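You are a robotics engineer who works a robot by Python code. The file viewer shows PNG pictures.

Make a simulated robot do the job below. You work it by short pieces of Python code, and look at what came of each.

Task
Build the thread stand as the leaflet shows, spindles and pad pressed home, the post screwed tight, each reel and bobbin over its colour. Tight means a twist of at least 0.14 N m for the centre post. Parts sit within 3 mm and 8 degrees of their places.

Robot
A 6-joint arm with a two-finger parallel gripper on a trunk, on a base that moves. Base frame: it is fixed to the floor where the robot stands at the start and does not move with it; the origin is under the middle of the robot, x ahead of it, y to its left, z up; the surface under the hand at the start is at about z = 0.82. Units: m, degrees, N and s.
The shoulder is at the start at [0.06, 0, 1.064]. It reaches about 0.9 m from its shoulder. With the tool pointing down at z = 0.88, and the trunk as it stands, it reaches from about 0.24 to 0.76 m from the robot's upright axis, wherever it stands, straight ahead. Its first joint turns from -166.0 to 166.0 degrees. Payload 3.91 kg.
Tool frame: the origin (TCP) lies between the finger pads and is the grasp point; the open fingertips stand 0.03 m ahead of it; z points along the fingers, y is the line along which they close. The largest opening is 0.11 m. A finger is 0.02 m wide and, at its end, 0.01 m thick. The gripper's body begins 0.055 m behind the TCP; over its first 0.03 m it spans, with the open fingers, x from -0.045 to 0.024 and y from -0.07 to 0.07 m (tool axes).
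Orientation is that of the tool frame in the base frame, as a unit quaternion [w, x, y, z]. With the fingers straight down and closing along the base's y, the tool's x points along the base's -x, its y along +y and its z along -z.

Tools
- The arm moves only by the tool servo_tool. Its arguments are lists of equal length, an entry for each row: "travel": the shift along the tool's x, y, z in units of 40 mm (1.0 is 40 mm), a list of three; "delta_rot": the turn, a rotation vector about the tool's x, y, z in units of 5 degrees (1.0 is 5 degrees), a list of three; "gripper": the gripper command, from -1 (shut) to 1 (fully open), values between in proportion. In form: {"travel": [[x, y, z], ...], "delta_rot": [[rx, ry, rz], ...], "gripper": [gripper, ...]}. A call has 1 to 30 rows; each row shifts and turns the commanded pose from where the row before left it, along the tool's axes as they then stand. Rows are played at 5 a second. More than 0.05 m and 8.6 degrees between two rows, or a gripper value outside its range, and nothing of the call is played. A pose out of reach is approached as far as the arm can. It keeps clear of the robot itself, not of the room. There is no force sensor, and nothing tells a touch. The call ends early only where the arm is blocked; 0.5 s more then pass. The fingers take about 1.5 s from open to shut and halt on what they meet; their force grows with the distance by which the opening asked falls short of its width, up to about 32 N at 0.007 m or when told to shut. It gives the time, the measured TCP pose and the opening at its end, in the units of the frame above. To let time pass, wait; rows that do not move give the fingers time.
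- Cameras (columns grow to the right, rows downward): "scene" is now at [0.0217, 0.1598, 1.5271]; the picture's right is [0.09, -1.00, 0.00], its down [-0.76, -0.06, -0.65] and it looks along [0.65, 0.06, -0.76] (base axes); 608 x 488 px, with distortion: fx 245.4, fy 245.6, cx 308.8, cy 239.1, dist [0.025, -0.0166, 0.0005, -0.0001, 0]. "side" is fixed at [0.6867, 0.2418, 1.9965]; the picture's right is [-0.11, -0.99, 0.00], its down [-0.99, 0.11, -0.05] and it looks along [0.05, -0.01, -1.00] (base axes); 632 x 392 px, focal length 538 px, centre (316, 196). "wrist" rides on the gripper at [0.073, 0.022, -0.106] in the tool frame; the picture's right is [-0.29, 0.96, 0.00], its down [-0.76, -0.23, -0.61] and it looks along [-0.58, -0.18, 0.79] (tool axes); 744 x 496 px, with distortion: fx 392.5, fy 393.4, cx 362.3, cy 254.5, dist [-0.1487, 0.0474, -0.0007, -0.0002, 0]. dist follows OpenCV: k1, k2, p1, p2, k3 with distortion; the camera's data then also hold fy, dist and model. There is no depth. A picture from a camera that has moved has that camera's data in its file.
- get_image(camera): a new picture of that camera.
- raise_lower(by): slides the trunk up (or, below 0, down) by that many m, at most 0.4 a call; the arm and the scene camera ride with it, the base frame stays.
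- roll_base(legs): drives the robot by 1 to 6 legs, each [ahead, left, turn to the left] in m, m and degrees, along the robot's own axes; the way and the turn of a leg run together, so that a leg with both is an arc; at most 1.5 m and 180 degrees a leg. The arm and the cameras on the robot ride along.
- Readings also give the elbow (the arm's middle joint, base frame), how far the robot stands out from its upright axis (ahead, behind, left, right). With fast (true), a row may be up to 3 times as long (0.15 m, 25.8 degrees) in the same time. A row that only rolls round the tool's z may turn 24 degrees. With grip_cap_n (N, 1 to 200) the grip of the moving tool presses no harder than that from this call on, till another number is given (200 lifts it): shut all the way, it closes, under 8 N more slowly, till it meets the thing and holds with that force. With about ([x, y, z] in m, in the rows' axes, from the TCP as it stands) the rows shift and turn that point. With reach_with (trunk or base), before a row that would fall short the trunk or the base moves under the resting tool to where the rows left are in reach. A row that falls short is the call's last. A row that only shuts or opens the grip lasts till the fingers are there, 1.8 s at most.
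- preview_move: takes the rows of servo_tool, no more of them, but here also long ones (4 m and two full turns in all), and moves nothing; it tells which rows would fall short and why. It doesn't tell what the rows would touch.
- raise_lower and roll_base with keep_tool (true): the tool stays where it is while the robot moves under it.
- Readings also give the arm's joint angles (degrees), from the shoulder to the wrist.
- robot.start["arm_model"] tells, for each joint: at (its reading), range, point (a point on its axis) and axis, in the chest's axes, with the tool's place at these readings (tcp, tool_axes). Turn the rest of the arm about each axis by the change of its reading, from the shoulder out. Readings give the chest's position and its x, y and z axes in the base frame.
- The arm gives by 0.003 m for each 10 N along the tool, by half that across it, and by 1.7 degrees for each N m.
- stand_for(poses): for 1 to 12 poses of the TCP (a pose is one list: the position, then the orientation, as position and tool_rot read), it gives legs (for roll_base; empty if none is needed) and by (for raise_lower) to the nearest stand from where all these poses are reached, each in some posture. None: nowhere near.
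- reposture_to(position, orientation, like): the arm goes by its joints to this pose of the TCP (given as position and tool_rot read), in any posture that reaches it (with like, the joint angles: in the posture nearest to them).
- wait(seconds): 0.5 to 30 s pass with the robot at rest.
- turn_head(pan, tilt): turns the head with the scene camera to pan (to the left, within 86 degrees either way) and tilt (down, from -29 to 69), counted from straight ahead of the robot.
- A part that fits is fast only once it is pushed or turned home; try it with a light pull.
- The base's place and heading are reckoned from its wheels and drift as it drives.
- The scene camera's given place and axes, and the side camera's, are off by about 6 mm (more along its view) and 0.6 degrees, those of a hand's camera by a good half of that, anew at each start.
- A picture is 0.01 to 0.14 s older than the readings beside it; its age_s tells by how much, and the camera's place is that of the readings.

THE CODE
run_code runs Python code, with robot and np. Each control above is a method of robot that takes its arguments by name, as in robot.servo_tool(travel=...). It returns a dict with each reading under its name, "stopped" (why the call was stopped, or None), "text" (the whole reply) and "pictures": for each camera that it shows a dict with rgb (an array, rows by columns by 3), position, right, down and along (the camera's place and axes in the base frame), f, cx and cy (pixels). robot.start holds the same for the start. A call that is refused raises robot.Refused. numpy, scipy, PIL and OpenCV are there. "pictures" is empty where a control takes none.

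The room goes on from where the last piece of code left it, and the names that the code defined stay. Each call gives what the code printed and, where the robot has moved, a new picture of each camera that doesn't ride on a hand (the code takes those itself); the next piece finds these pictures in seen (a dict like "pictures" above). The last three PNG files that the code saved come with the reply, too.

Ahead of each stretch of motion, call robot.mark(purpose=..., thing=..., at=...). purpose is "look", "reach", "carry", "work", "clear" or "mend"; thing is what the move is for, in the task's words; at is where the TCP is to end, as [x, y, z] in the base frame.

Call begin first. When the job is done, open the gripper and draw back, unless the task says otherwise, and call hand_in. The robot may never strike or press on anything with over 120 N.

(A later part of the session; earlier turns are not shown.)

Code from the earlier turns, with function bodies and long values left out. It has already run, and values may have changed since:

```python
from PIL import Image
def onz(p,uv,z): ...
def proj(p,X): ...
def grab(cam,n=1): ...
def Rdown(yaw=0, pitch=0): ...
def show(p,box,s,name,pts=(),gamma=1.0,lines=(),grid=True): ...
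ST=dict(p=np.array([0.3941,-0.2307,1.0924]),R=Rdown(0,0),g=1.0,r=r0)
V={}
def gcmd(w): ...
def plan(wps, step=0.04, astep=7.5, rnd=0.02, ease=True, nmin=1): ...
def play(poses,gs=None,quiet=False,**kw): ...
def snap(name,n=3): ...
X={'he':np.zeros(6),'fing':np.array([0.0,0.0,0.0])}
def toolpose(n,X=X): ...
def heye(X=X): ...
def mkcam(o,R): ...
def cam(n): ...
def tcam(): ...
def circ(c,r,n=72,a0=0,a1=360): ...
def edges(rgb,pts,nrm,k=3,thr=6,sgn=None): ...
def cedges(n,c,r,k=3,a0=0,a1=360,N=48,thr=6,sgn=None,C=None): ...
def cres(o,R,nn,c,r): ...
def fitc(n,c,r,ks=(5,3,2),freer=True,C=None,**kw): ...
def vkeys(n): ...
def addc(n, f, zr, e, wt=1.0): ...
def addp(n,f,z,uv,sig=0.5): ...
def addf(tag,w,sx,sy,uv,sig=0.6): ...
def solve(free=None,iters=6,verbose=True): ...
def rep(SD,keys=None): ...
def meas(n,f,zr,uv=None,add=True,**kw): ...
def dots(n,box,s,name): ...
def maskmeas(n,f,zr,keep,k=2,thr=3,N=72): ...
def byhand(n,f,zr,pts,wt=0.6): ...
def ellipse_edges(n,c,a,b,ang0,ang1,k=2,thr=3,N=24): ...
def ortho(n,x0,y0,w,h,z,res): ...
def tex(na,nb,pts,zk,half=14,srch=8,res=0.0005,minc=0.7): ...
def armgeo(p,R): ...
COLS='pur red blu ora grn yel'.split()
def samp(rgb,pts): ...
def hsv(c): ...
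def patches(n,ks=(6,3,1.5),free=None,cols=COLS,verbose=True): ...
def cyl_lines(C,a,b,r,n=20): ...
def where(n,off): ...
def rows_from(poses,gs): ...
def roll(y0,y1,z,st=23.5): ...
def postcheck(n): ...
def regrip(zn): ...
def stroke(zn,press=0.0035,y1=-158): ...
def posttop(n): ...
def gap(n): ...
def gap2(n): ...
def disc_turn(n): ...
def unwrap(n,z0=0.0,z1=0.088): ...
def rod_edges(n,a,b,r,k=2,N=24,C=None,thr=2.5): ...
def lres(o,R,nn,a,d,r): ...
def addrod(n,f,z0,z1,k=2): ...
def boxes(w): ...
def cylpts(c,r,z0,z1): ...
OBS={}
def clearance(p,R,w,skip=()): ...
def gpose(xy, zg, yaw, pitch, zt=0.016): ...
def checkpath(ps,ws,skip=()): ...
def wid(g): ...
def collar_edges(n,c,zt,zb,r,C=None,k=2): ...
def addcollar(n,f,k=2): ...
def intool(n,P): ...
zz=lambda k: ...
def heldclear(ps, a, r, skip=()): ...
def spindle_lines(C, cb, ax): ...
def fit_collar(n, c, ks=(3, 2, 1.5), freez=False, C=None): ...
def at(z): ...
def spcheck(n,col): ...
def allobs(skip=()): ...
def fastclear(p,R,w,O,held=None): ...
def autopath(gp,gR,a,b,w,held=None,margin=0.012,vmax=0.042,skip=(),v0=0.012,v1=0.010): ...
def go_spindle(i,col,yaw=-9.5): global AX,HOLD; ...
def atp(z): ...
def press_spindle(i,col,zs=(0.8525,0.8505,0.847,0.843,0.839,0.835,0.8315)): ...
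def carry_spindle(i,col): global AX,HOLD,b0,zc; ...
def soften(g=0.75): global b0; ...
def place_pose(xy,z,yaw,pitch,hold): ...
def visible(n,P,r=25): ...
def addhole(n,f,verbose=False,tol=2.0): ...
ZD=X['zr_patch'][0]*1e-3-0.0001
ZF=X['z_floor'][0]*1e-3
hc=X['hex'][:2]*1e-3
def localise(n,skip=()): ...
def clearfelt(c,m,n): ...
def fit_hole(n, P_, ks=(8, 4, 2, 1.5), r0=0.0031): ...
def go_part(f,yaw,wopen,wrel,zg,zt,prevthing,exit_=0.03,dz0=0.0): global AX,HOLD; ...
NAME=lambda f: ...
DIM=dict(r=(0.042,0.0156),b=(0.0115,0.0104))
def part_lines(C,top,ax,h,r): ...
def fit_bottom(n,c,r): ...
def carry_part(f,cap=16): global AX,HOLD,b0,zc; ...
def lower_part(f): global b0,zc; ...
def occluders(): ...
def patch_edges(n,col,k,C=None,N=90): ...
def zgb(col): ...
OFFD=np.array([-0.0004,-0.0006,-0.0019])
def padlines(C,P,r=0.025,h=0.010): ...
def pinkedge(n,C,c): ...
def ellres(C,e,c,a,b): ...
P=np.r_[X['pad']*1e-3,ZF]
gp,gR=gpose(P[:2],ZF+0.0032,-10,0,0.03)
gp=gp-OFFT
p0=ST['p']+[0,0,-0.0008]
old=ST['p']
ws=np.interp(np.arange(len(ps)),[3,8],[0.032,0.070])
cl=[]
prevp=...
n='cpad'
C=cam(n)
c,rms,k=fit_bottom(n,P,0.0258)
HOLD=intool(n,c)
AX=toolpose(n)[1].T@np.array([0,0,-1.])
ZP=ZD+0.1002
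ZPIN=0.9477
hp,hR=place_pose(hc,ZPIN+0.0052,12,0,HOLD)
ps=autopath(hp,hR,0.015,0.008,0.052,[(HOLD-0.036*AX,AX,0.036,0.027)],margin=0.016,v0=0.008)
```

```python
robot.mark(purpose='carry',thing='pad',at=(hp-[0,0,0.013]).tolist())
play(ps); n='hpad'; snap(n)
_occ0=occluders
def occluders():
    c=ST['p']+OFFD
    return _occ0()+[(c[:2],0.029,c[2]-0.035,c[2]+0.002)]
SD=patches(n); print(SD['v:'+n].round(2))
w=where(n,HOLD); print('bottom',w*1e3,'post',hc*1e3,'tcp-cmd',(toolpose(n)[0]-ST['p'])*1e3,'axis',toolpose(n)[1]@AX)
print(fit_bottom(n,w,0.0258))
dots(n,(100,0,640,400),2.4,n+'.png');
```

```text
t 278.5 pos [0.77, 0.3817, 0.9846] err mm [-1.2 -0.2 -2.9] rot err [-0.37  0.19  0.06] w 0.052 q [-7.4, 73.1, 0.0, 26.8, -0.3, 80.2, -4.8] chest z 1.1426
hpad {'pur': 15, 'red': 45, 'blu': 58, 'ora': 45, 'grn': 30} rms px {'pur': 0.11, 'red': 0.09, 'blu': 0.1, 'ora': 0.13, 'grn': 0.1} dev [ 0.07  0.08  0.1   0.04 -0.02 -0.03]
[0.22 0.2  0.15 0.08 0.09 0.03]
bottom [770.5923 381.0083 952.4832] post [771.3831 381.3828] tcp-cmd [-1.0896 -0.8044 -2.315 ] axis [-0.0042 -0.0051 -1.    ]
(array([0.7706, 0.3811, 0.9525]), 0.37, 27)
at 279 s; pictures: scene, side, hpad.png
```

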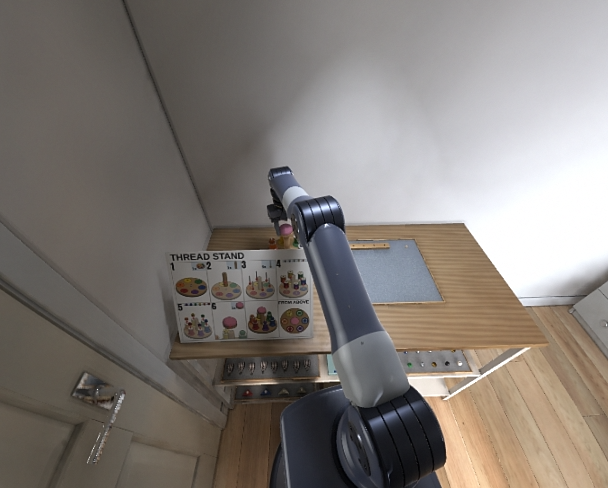

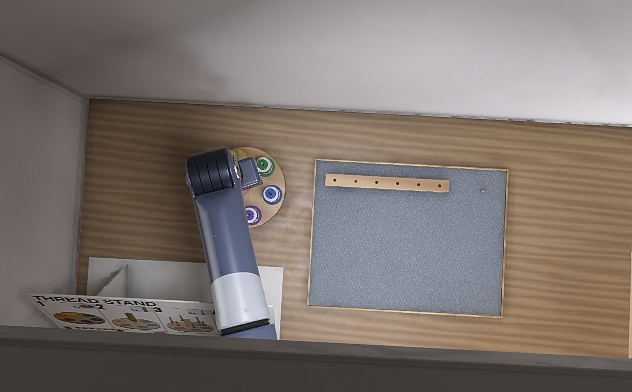

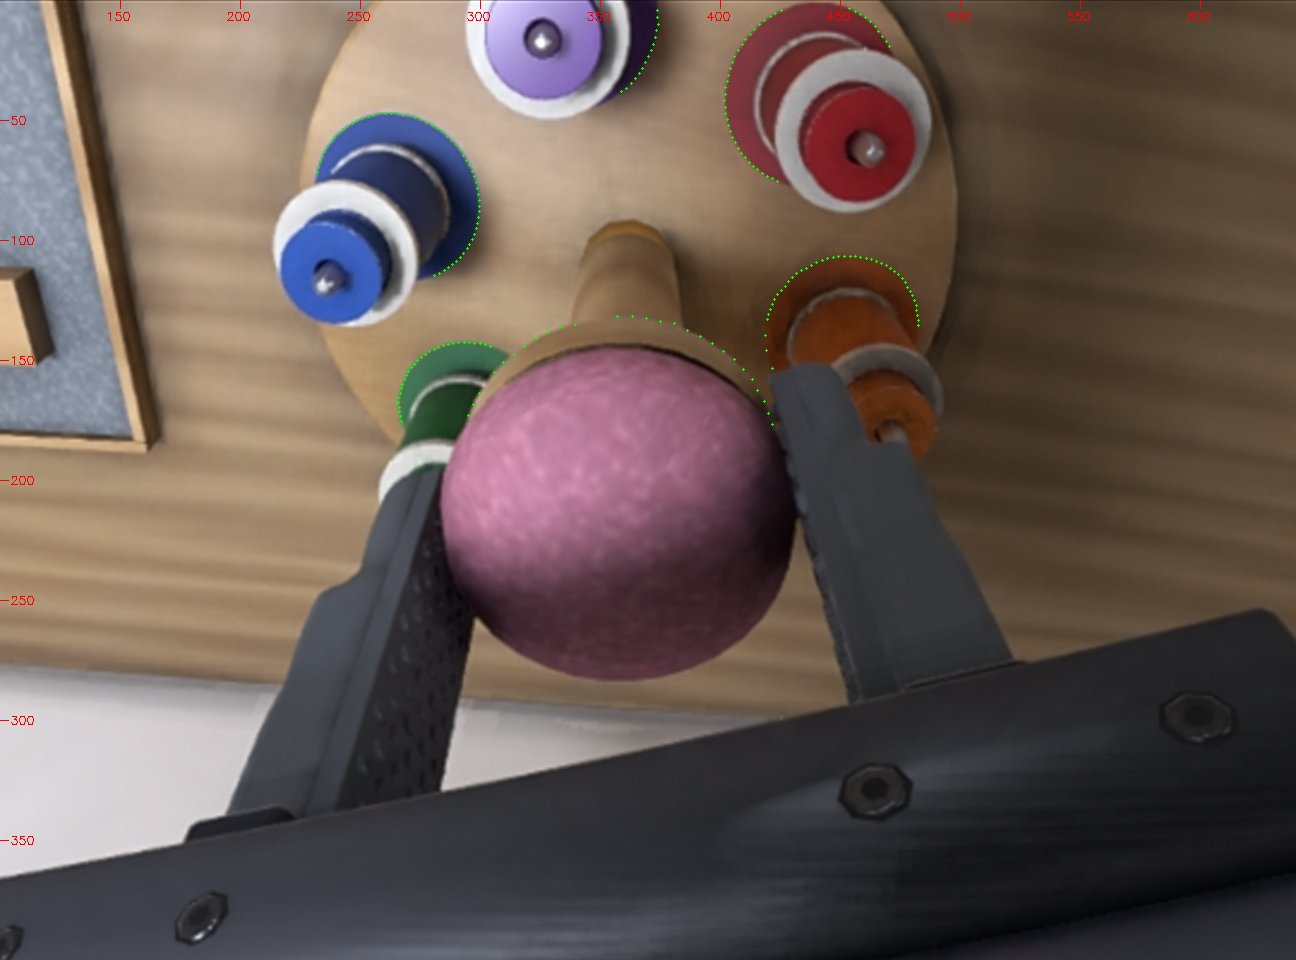

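```python
ims=[]
for m in V:
    if m[:3] in('sb_','hb_'):
        C=cam(m); T=np.r_[hc,ZP]
        if visible(m,T):
            uv=proj(C,T[None])[0]; r=fitc(m,T,0.0122,ks=(4,2),thr=2.5)
            print(m,uv.round(),(r[0]*1e3).round(2),round(r[1]*1e3,2),len(r[2]),round(r[3],2))
            if m[0]=='s': ims.append(show(V[m],(uv[0]-65,uv[1]-65,uv[0]+66,uv[1]+66),3.6,None,lines=[proj(C,circ(T,0.0122,60,0,359.9)),proj(C,circ(T,0.004,60,0,359.9)),proj(C,circ(np.r_[hc,ZPIN],0.002,30,0,359.9))],gamma=0.8)[:460,:460])
while len(ims)<6: ims.append(ims[0]*0)
Image.fromarray(np.vstack([np.hstack(ims[:3]),np.hstack(ims[3:6])])).save('pin.png')
T=tcam(); L=[proj(T,circ(HOLD,0.0258,72,0,359.9)),proj(T,circ(HOLD-0.01*AX,0.0258,72,0,359.9))]
Image.fromarray(np.hstack([show(V[m],(270,115,450,295),4.2,None,lines=L,gamma=0.8) for m in('cpad','hpad')])).save('padhold.png')
```

```text
hb_blu [519. 263.] [771.43 381.57 939.85] 11.95 25 0.4
hb_grn [405.  65.] [771.15 381.61 939.85] 12.23 38 0.34
sb_grn [427. 104.] [771.22 381.48 939.85] 12.27 30 0.3
hb_yel [286.  84.] [770.92 381.47 939.85] 12.19 43 0.28
sb_yel [282. 147.] [770.88 381.68 939.85] 12.23 44 0.35
hb_ora [186. 145.] [770.9  381.55 939.85] 12.25 45 0.29
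sb_ora [170. 193.] [770.95 381.55 939.85] 12.28 37 0.35
at 279 s; pictures: pin.png, padhold.png
```

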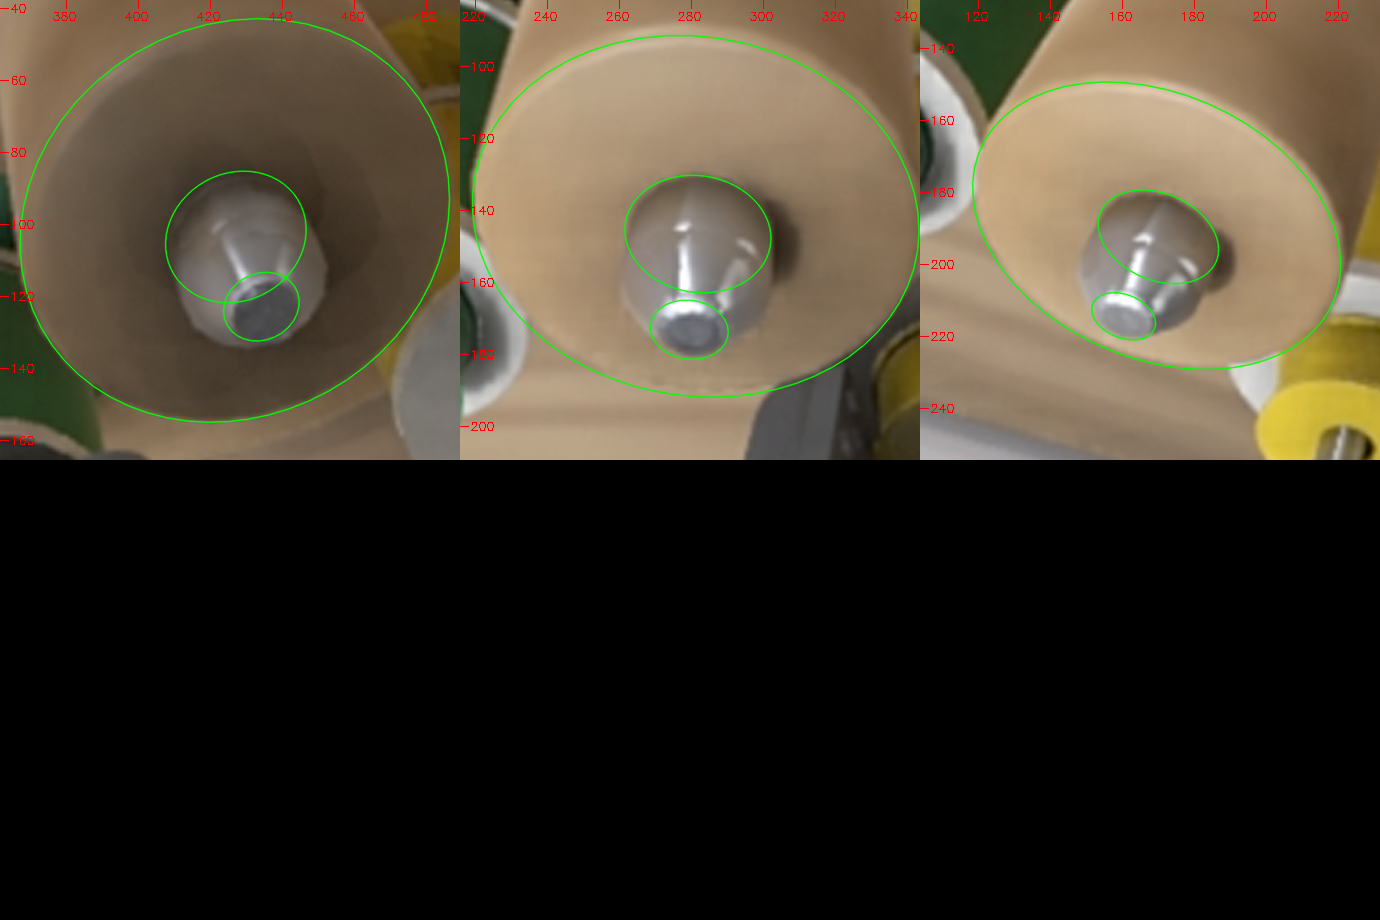

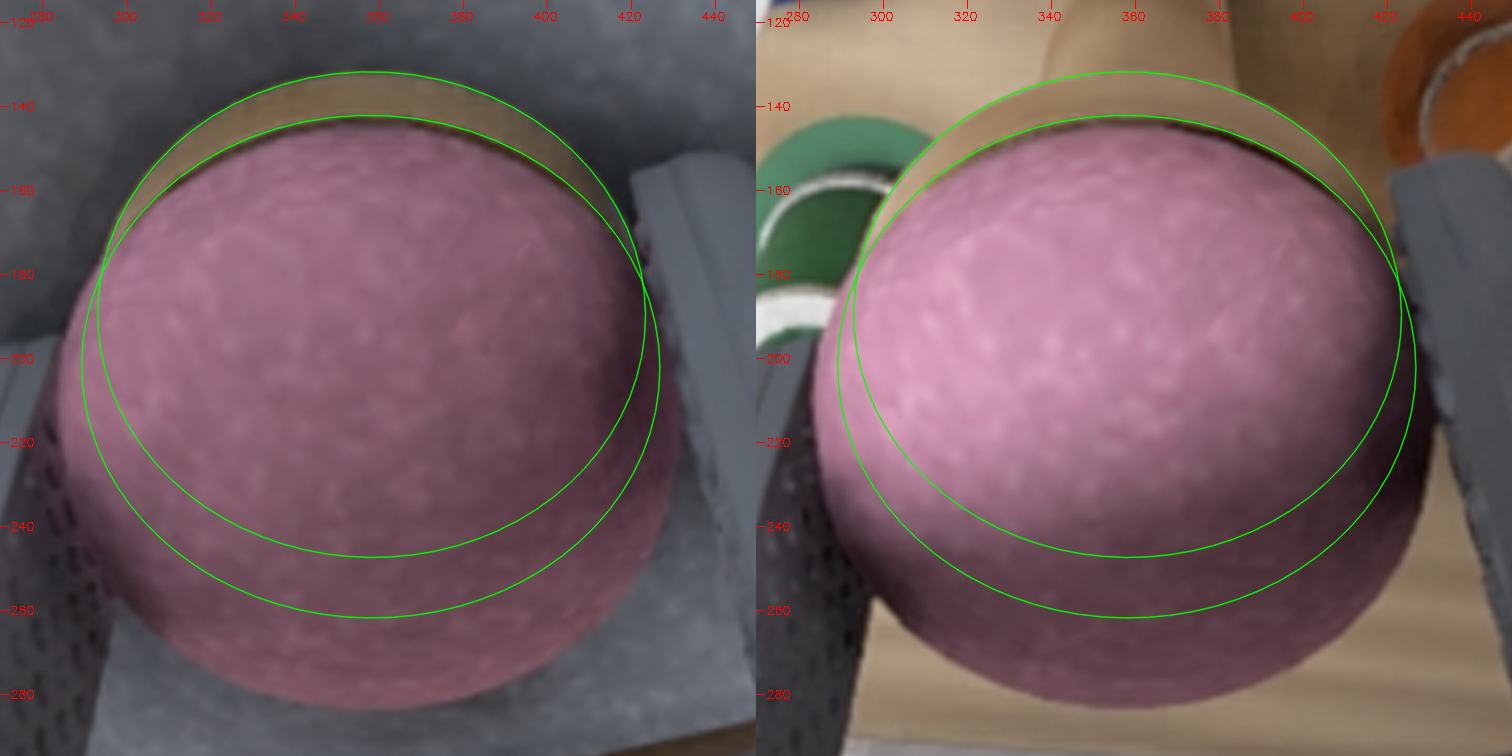

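```python
PIN=np.array([0.77115,0.38153])
b0=ST['p']+np.r_[PIN-w[:2],0]; zc=w[2]; soften(0.85); print((b0-ST['p'])*1e3)
robot.mark(purpose='work',thing='pad',at=at(ZP)[0].tolist())
play([at(z) for z in (0.9495,0.947,0.944,0.940,0.936,ZP-0.0075)])
def padcheck(n):
    snap(n); SD=patches(n); w=where(n,HOLD); cb=fit_bottom(n,w,0.0258)
    print('bottom if rigid',w*1e3,'seat',PIN*1e3,ZP*1e3,'tcp-cmd',(toolpose(n)[0]-ST['p'])*1e3,'axis',toolpose(n)[1]@AX,'fit shift',(cb[0]-w)*1e3,cb[1:],'sd',SD['v:'+n].round(2))
    a=show(V[n],(270,115,450,295),4.5,None,lines=L,gamma=0.8); b=dots(n,(150,0,555,405),2,None); Image.fromarray(np.hstack([a[:810],b[:810]])).save(n+'.png')
    return w
w1=padcheck('ipad')
```

```text
[0.4741 0.4435 0.    ]
t 279.9 pos [0.7704, 0.382, 0.9729] err mm [-1.2 -0.3  5.5] rot err [-0.13  0.1   0.17] w 0.052 q [-7.4, 74.5, 0.0, 26.4, -0.1, 79.2, -4.9] chest z 1.1441
ipad {'pur': 14, 'red': 44, 'blu': 58, 'ora': 42, 'grn': 27} rms px {'pur': 0.09, 'red': 0.09, 'blu': 0.11, 'ora': 0.15, 'grn': 0.08} dev [ 0.15 -0.04  0.18  0.01 -0.   -0.11]
bottom if rigid [771.4156 381.3871 939.4362] seat [771.15 381.53] 939.8545900305418 tcp-cmd [-0.8047 -0.9904  4.7656] axis [-0.0022 -0.0014 -1.    ] fit shift [-0.0343  0.0625  0.    ] (0.31, 27) sd [0.2  0.18 0.14 0.08 0.09 0.03]
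at 280 s; pictures: scene, side, ipad.png
```

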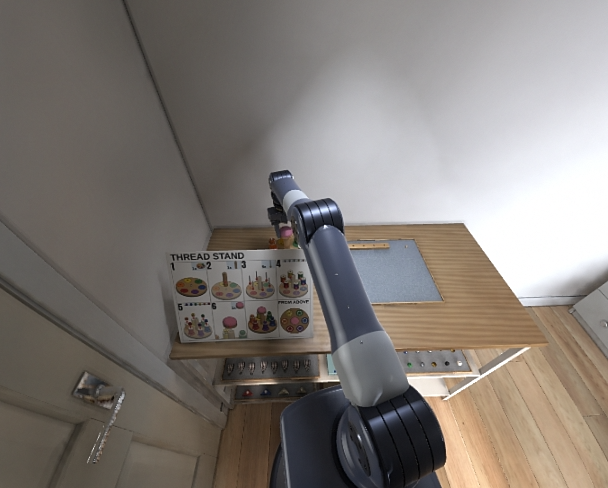

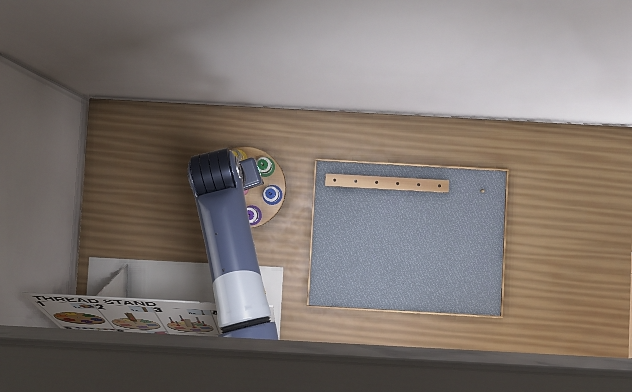

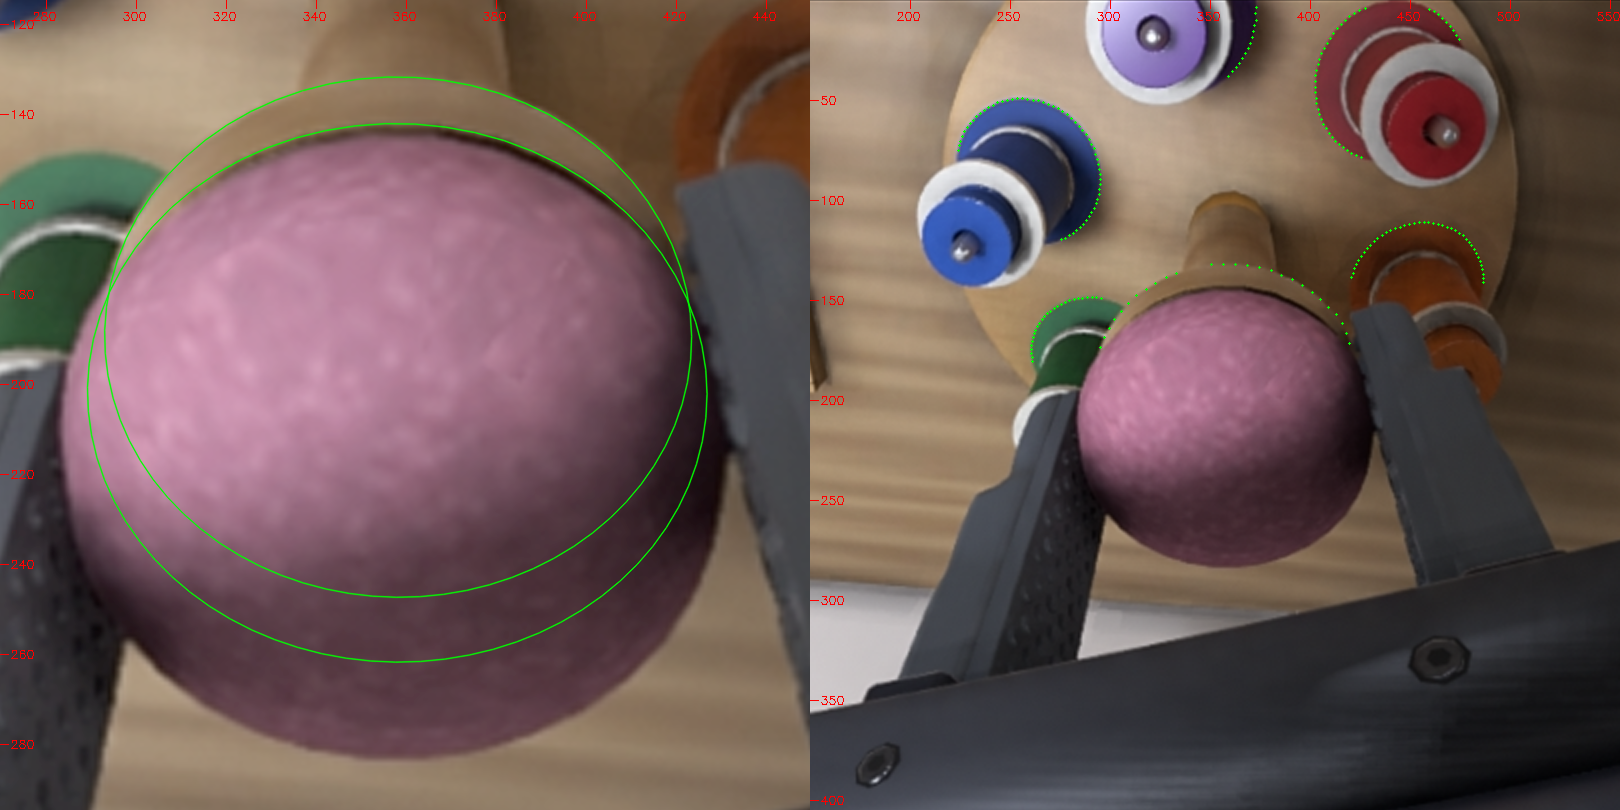

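```python
robot.mark(purpose='work',thing='pad',at=at(ZP)[0].tolist())
play([at(0.937),at(w1[2]+0.0018)])
w2=padcheck('jpad'); print('rise',(w2[2]-w1[2])*1e3)
```

```text
t 280.5 pos [0.7704, 0.3821, 0.973] err mm [-1.2 -0.2 -3.3] rot err [-0.14  0.22  0.06] w 0.052 q [-7.4, 74.2, 0.0, 26.7, -0.1, 79.2, -4.8] chest z 1.1442
jpad {'pur': 14, 'red': 45, 'blu': 57, 'ora': 43, 'grn': 29} rms px {'pur': 0.1, 'red': 0.1, 'blu': 0.11, 'ora': 0.17, 'grn': 0.08} dev [ 0.61 -0.43 -0.79 -0.01 -0.06  0.01]
bottom if rigid [771.4649 381.4819 939.5388] seat [771.15 381.53] 939.8545900305418 tcp-cmd [-0.6799 -0.86   -4.0121] axis [-0.0046 -0.0024 -1.    ] fit shift [-0.0106  0.0211  0.    ] (0.32, 27) sd [0.2  0.18 0.14 0.08 0.09 0.03]
rise 0.1025971896869704
at 281 s; pictures: scene, side, jpad.png
```

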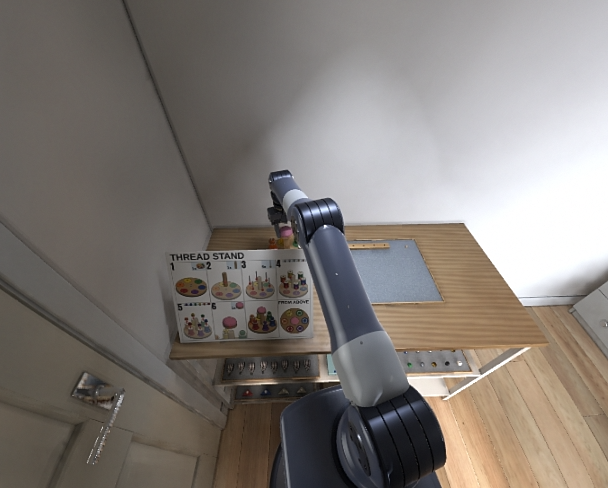

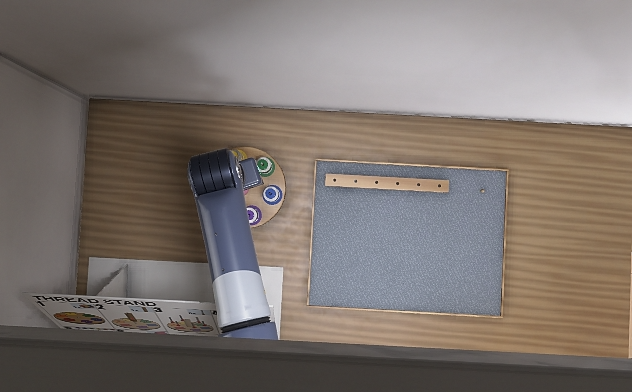

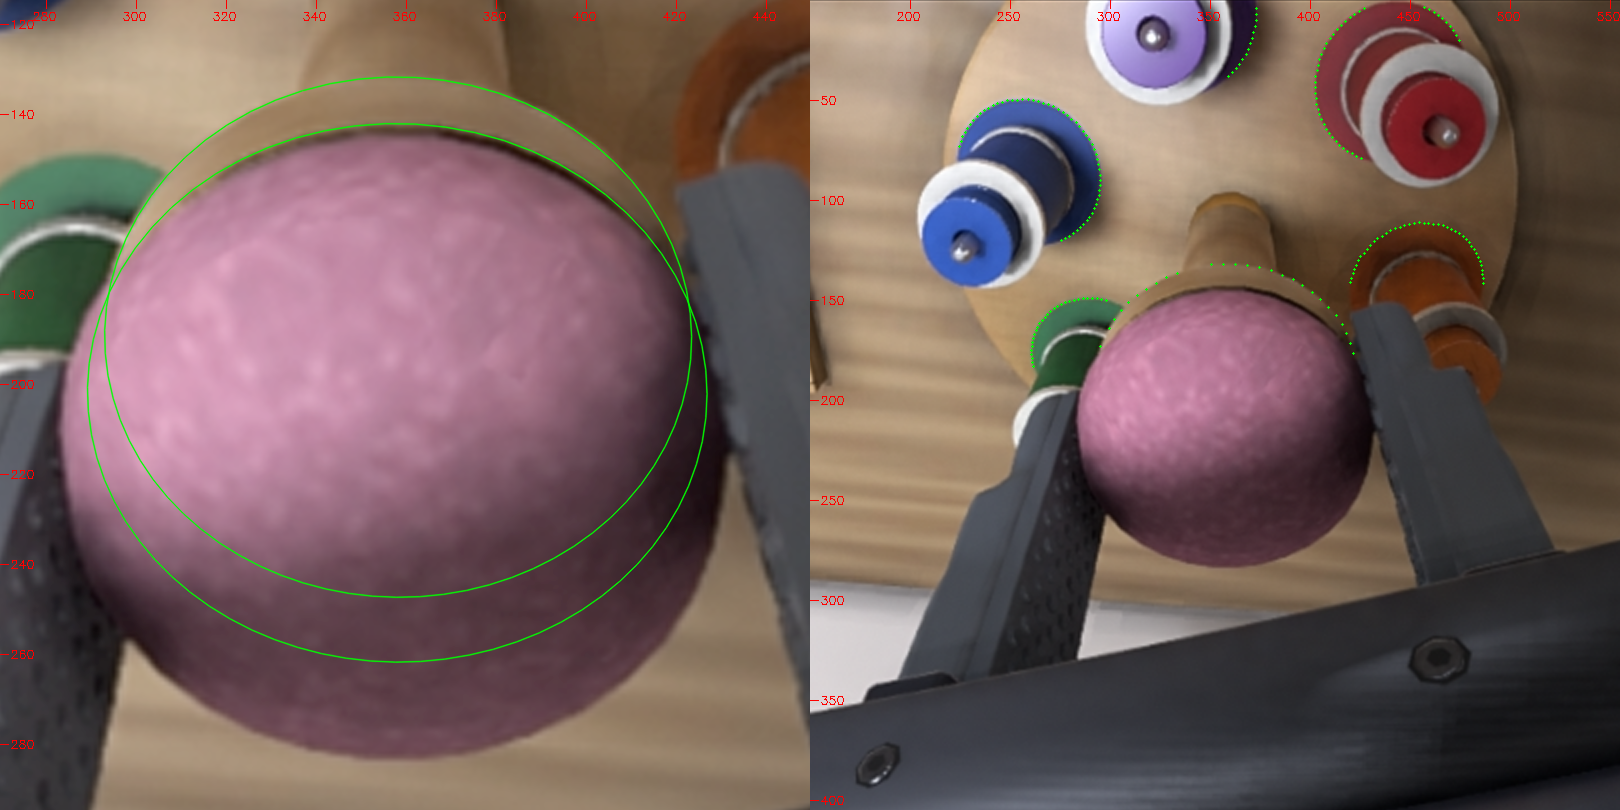

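```python
for m in V:
    if 'v:'+m in X and V[m]['cp'][1]>0.3 and not V[m].get('ph0'):
        print(m,'vision',((toolpose(m)[0]-V[m]['cp'])*1e3)[2].round(2),'reading',((V[m]['tp']-V[m]['cp'])*1e3)[2].round(2),'w',V[m]['w'],'z',V[m]['cp'][2].round(3))
```

```text
w6 vision -0.17 reading 0.3 w 0.0239 z 1.015
w7 vision -0.56 reading -0.6 w 0.0239 z 0.951
w8 vision -1.26 reading -1.8 w 0.0239 z 0.935
w9 vision 2.38 reading 1.8 w 0.0243 z 0.931
w10 vision 1.44 reading 1.4 w 0.0243 z 0.931
w11 vision 1.93 reading 0.8 w 0.024 z 0.93
w12 vision 1.23 reading 1.6 w 0.0243 z 0.929
w13 vision 1.16 reading 1.6 w 0.0241 z 0.928
w14 vision -0.68 reading 0.1 w 0.0244 z 0.93
w15 vision 3.61 reading 4.4 w 0.0244 z 0.926
w16 vision 3.4 reading 4.1 w 0.0244 z 0.926
w17 vision 2.62 reading 1.9 w 0.0245 z 0.926
w18 vision 0.04 reading -0.5 w 0.0244 z 0.926
w19 vision 2.96 reading 2.7 w 0.024 z 0.922
a2 vision -1.32 reading 0.3 w 0.0041 z 0.927
a3 vision -0.74 reading 0.27 w 0.0041 z 0.912
a4 vision 6.81 reading 7.87 w 0.0041 z 0.904
a5 vision -3.01 reading -2.83 w 0.0041 z 0.914
h2 vision -0.85 reading -0.43 w 0.004 z 0.927
i2 vision 7.27 reading 6.83 w 0.004 z 0.904
j2 vision -1.74 reading -2.17 w 0.004 z 0.913
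h3 vision -1.3 reading -2.11 w 0.0042 z 0.927
h3b vision -1.56 reading -1.41 w 0.0042 z 0.924
i3 vision 5.03 reading 5.74 w 0.0042 z 0.905
j3 vision -3.18 reading -2.47 w 0.0042 z 0.913
h4 vision -1.39 reading -0.47 w 0.0042 z 0.926
i4 vision 6.15 reading 6.62 w 0.0042 z 0.904
j4 vision -2.94 reading -2.49 w 0.0042 z 0.914
h5 vision -0.94 reading -1.24 w 0.0038 z 0.926
i5 vision 6.42 reading 7.98 w 0.0043 z 0.904
j5 vision -2.58 reading -1.05 w 0.0043 z 0.913
h6 vision -1.27 reading -1.05 w 0.0041 z 0.925
i6 vision 5.99 reading 7.14 w 0.0041 z 0.903
j6 vision -2.85 reading -1.71 w 0.0041 z 0.912
hr_grn vision -0.98 reading -0.42 w 0.0303 z 0.972
sr_grn vision -1.29 reading -0.8 w 0.0303 z 0.906
hr_yel vision -1.32 reading -0.47 w 0.0284 z 0.972
sr_yel vision -1.48 reading -1.09 w 0.0283 z 0.906
hr_ora vision -1.71 reading -1.51 w 0.0296 z 0.972
sr_ora vision -1.79 reading -2.23 w 0.0296 z 0.907
hr_red vision -1.96 reading -2.69 w 0.0287 z 0.973
kr_red vision -1.47 reading -1.85 w 0.0287 z 0.971
sr_red vision -1.44 reading -1.06 w 0.0287 z 0.907
hr_pur vision -2.25 reading -2.24 w 0.03 z 0.973
sr_pur vision -2.27 reading -1.99 w 0.03 z 0.907
hr_blu vision -1.82 reading -2.24 w 0.0302 z 0.973
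sr_blu vision -2.17 reading -2.26 w 0.0302 z 0.907
hb_blu vision -2.12 reading -1.46 w 0.02 z 0.948
sb_blu vision -1.76 reading -1.88 w 0.02 z 0.925
hb_red vision -2.33 reading -1.01 w 0.0203 z 0.949
sb_red vision -1.87 reading -2.44 w 0.0203 z 0.926
hb_pur vision -1.74 reading -2.31 w 0.0202 z 0.949
sb_pur vision -2.21 reading -1.95 w 0.0202 z 0.925
hb_grn vision -1.67 reading -1.28 w 0.0191 z 0.95
sb_grn vision -1.55 reading -0.54 w 0.0191 z 0.926
hb_yel vision -2.71 reading -1.65 w 0.0198 z 0.949
sb_yel vision -2.78 reading -2.46 w 0.0198 z 0.926
hb_ora vision -3.67 reading -3.12 w 0.019 z 0.949
sb_ora vision -2.55 reading -2.02 w 0.019 z 0.928
hpad vision -2.31 reading -2.91 w 0.052 z 0.988
ipad vision 4.77 reading 5.52 w 0.052 z 0.967
jpad vision -4.01 reading -3.26 w 0.052 z 0.976
at 281 s; pictures: none, as the robot has not moved
```

```python
OBS['pad']=np.vstack([cylpts(PIN,0.0265,ZP,ZP+0.024),cylpts(PIN,0.018,ZP+0.024,ZP+0.036)])
o,Rh=heye()
for pos in ([0.69,0.24,1.04],[0.67,0.2,1.04],[0.68,0.22,1.02]):
  for yaw in (0,12,30):
    R=Rdown(yaw,0); C=mkcam(np.array(pos)+R@o,R@Rh)
    print(pos,yaw,proj(C,np.array([[*PIN,ZP+0.036],[*PIN,ZP],[*PIN,ZD]])).round().tolist(),clearance(np.array(pos),R,0.09),armgeo(np.array(pos),R))
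p0=at(w1[2])[0]
wp=[(p0+[0,0,0.062],ST['R']),(np.array([0.68,0.22,1.045]),Rdown(12,0))]
old=ST['p']; ST['p']=p0; ps=plan(wp,step=0.035,rnd=0.018); ST['p']=old
pv=p0
for p,R in ps: print(p.round(4),clearance(p+OFFD,R,0.075),clearance((p+pv)/2+OFFD,R,0.075),armgeo(p,R)); pv=p
```

```text
[0.69, 0.24, 1.04] 0 [[645.0, 228.0], [613.0, 196.0], [552.0, 136.0]] (0.0661, 'leaflet', 2) (np.float64(0.591), 0.123)
[0.69, 0.24, 1.04] 12 [[607.0, 273.0], [581.0, 238.0], [530.0, 171.0]] (0.0749, 'leaflet', 2) (np.float64(0.591), 0.123)
[0.69, 0.24, 1.04] 30 [[542.0, 323.0], [525.0, 286.0], [490.0, 213.0]] (0.084, 'leaflet', 1) (np.float64(0.591), 0.123)
[0.67, 0.2, 1.04] 0 [[707.0, 239.0], [670.0, 208.0], [598.0, 147.0]] (0.0851, 'leaflet', 2) (np.float64(0.577), 0.131)
[0.67, 0.2, 1.04] 12 [[655.0, 292.0], [627.0, 257.0], [569.0, 189.0]] (0.0913, 'leaflet', 1) (np.float64(0.577), 0.131)
[0.67, 0.2, 1.04] 30 [[576.0, 349.0], [558.0, 313.0], [518.0, 238.0]] (0.0959, 'leaflet', 0) (np.float64(0.577), 0.131)
[0.68, 0.22, 1.02] 0 [[700.0, 255.0], [660.0, 219.0], [586.0, 151.0]] (0.0675, 'leaflet', 2) (np.float64(0.581), 0.121)
[0.68, 0.22, 1.02] 12 [[649.0, 306.0], [619.0, 267.0], [559.0, 191.0]] (0.0821, 'leaflet', 2) (np.float64(0.581), 0.121)
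[0.68, 0.22, 1.02] 30 [[571.0, 360.0], [552.0, 320.0], [511.0, 238.0]] (0.0839, 'leaflet', 1) (np.float64(0.581), 0.121)
[0.7716 0.3823 0.99  ] (0.0108, 'pad', 7) (0.0108, 'pad', 7) (np.float64(0.669), 0.086)
[0.7715 0.3821 1.0208] (0.0235, 'pad', 4) (0.0146, 'pad', 7) (np.float64(0.672), 0.105)
[0.7638 0.3685 1.0369] (0.0302, 'pad', 4) (0.0251, 'pad', 4) (np.float64(0.665), 0.122)
[0.7487 0.3417 1.0386] (0.031, 'pad', 4) (0.03, 'pad', 4) (np.float64(0.648), 0.134)
[0.7334 0.3146 1.04  ] (0.0406, 'pad', 4) (0.0342, 'pad', 4) (np.float64(0.632), 0.141)
[0.7181 0.2876 1.0414] (0.0621, 'pad', 4) (0.0502, 'pad', 4) (np.float64(0.617), 0.134)
[0.7029 0.2606 1.0429] (0.0709, 'leaflet', 2) (0.0713, 'leaflet', 2) (np.float64(0.603), 0.127)
[0.6876 0.2335 1.0443] (0.0798, 'leaflet', 2) (0.0739, 'leaflet', 2) (np.float64(0.591), 0.126)
[0.68  0.22  1.045] (0.0881, 'leaflet', 2) (0.0837, 'leaflet', 2) (np.float64(0.585), 0.127)
at 281 s; pictures: none, as the robot has not moved
```

```python
robot.mark(purpose='clear',thing='pad',at=[0.68,0.22,1.045])
play([(p0,ST['R'])]*2,[ST['g'],gcmd(0.075)],quiet=True)
print('opening',ST['r']['width']); assert ST['r']['width']>0.066
play(ps,list(np.interp(np.arange(len(ps)),[1,6],[gcmd(0.075),1.0])))
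n='fin'; snap(n); SD=patches(n); C=cam(n)
T=np.r_[PIN,ZP]; cb=fit_bottom(n,T,0.0258); print('pad bottom',cb[0]*1e3,cb[1:])
Ls=padlines(C,T,0.0258)
for c in COLS:
    Ls+= [proj(C,circ(np.r_[X['h_'+c]*1e-3,ZD+0.008+0.042+DIM['b'][0]],DIM['b'][1],48,0,359.9))]
show(V[n],(400,40,720,330),4,'fin.png',lines=Ls,gamma=0.85); show(V[n],(400,40,720,330),4,'fin0.png',gamma=0.85,grid=False)
sd=grab('side',3); show(sd,(185,130,305,245),8,'finside.png',grid=False);
```

```text
opening 0.0751
t 283.8 pos [0.6803, 0.2188, 1.0414] err mm [ 0.3 -1.2 -3.6] rot err [-0.1  -0.13  0.06] w 0.1101 q [7.7, 52.2, 0.0, 57.8, -0.1, 69.8, -20.0] chest z 1.1445
fin {'pur': 60, 'red': 36, 'blu': 42, 'ora': 28, 'grn': 39, 'yel': 13} rms px {'pur': 0.13, 'red': 0.09, 'blu': 0.11, 'ora': 0.11, 'grn': 0.12, 'yel': 0.13} dev [ 0.19  0.03  0.43  0.06 -0.01  0.06]
pad bottom [770.2824 379.5977 939.8546] (0.32, 6)
at 284 s; pictures: scene, side, fin.png, fin0.png, finside.png
```

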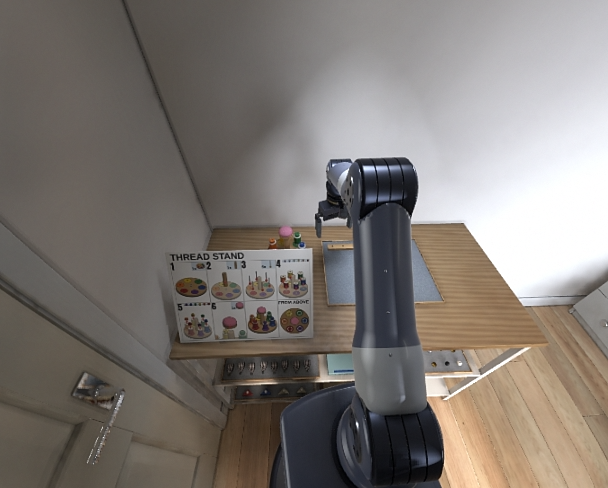

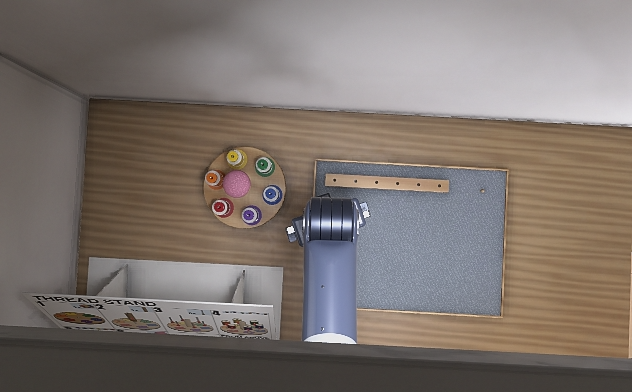

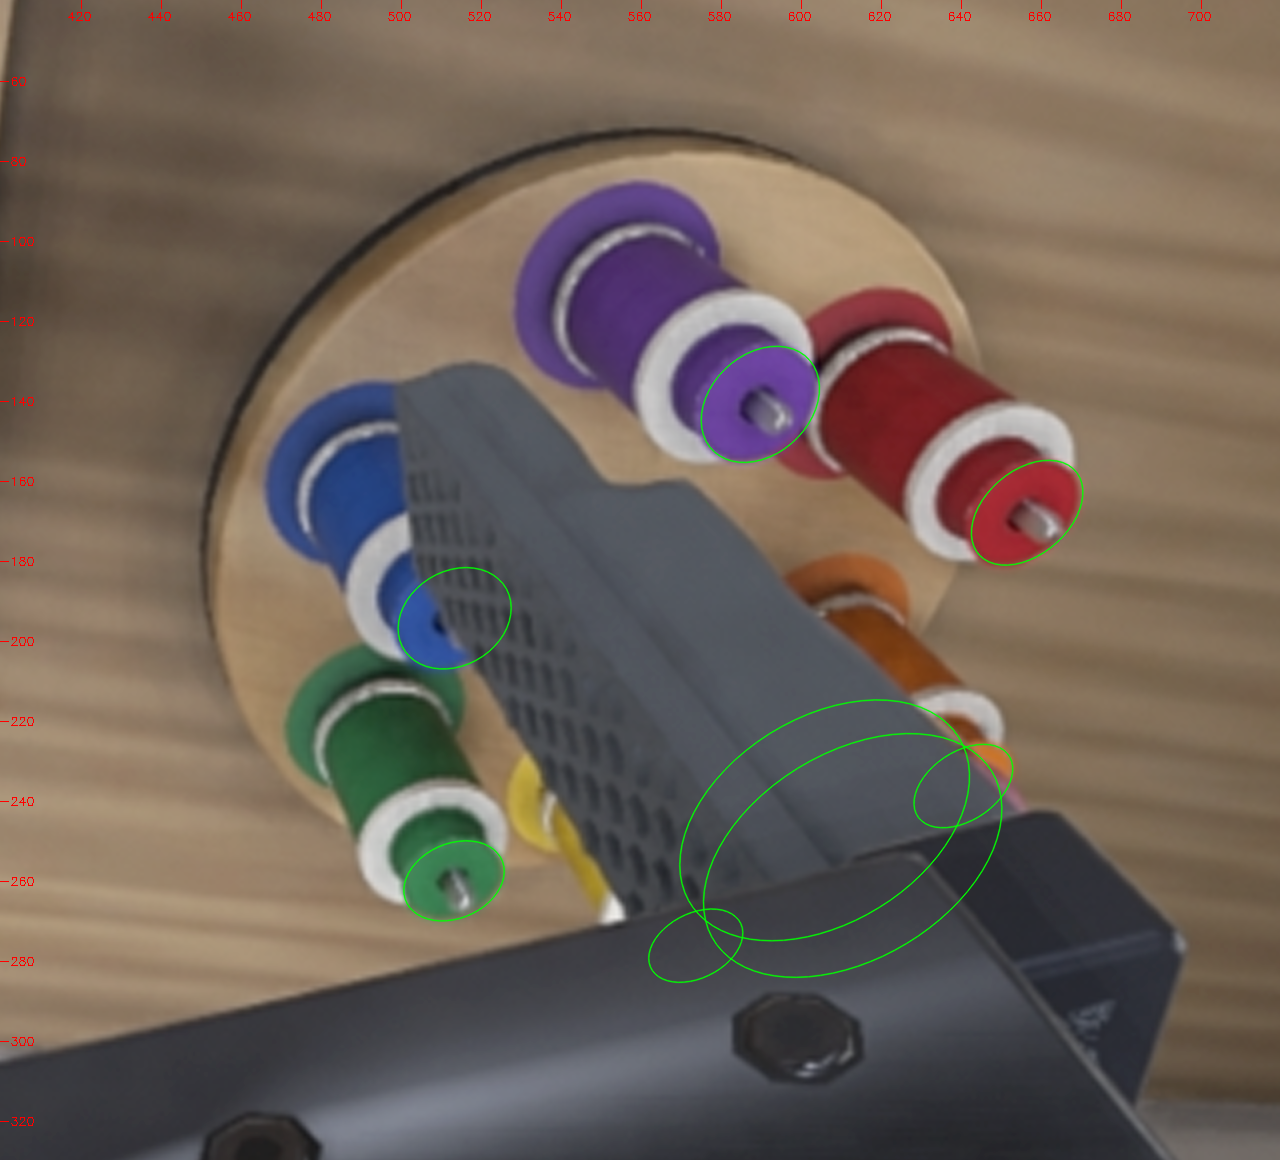

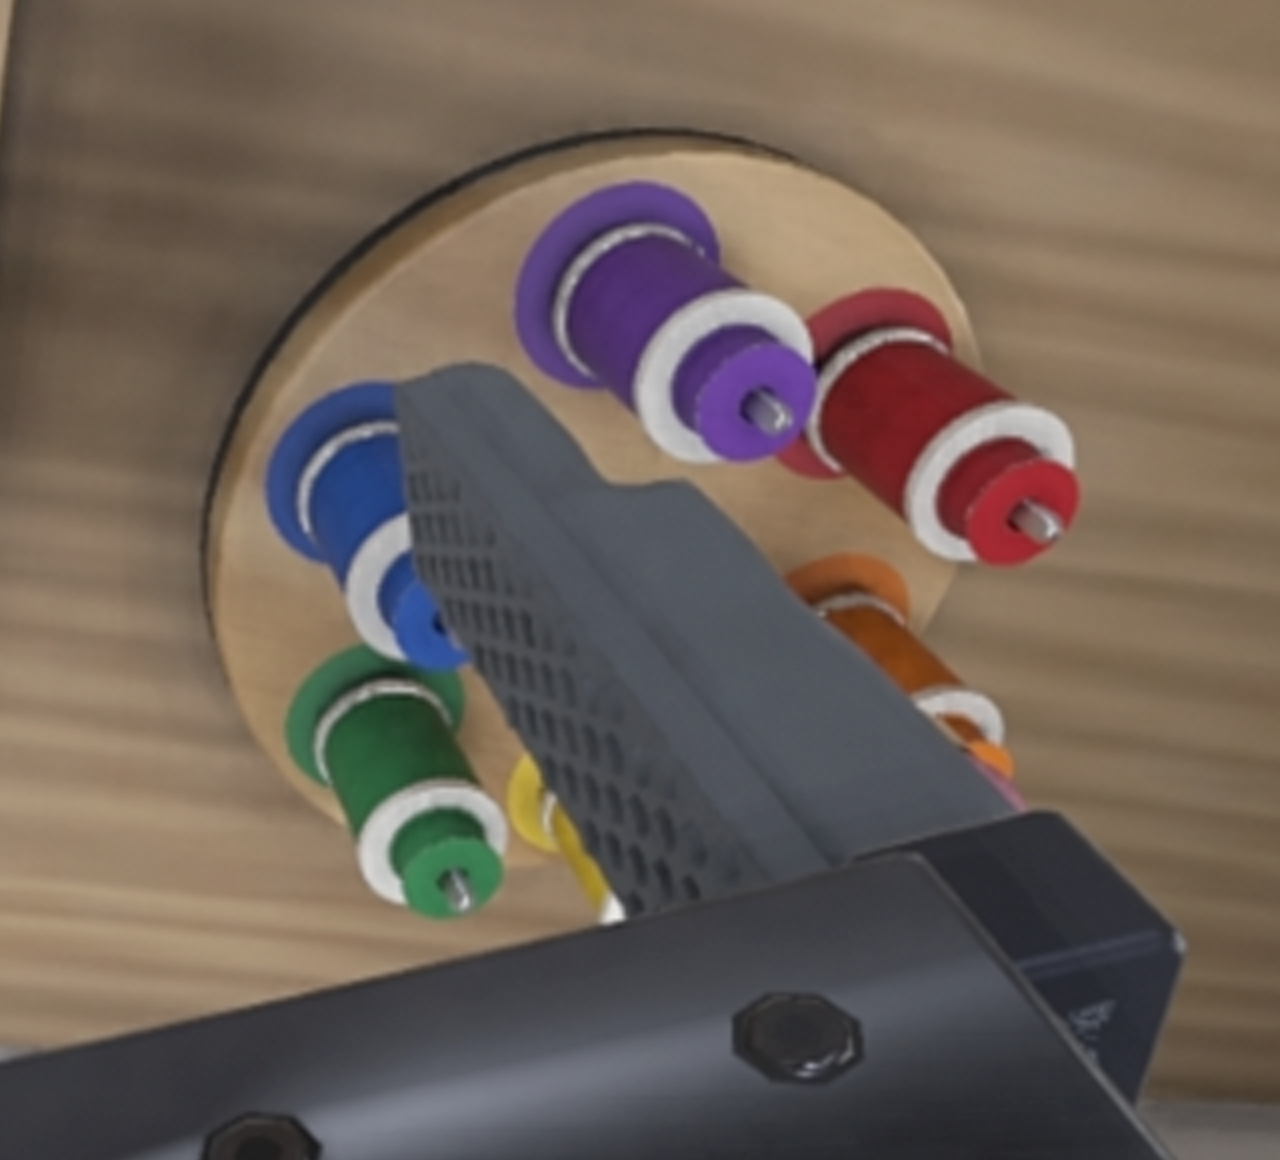

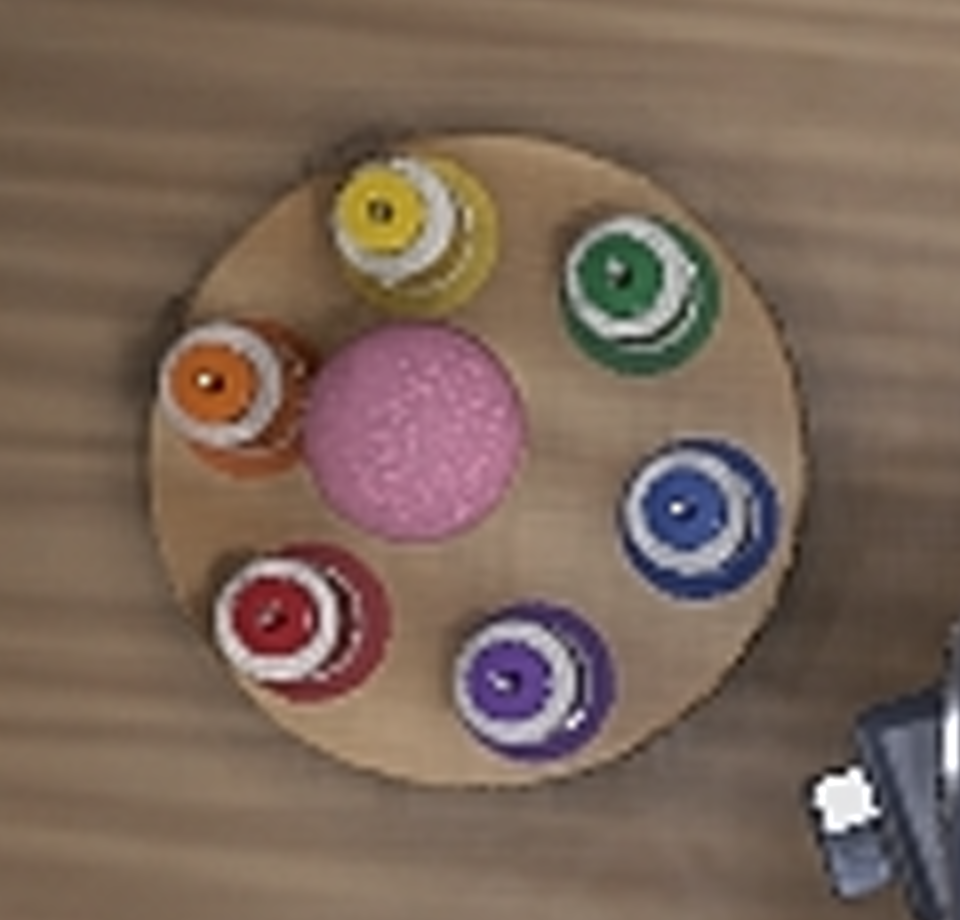

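```python
sc=grab('scene',5); show(sc,(160,215,325,345),7.5,'finscene.png',grid=False,gamma=0.85)
show(sd,(455,165,515,215),12,'spot.png',grid=False); print(onz(sd,np.array([483.,190.]),ZF)*1e3,X['post'])
best=[]
Q=np.r_[X['post']*1e-3,ZF]
for m in V:
    if m[:2] in('gr','gb') and visible(m,Q): best.append((np.linalg.norm(cam(m)['position']-Q),m))
best.sort(); print(best[:3])
if best:
    m=best[0][1]; uv=proj(cam(m),Q); show(V[m],(uv[0]-30,uv[1]-30,uv[0]+30,uv[1]+30),10,'spot2.png',grid=False)
```

```text
[ 713.2374 -126.312   827.7672] [ 705.5821 -126.7214]
[(np.float64(0.42030720378694614), 'gr_grn')]
at 284 s; pictures: finscene.png, spot.png, spot2.png
```

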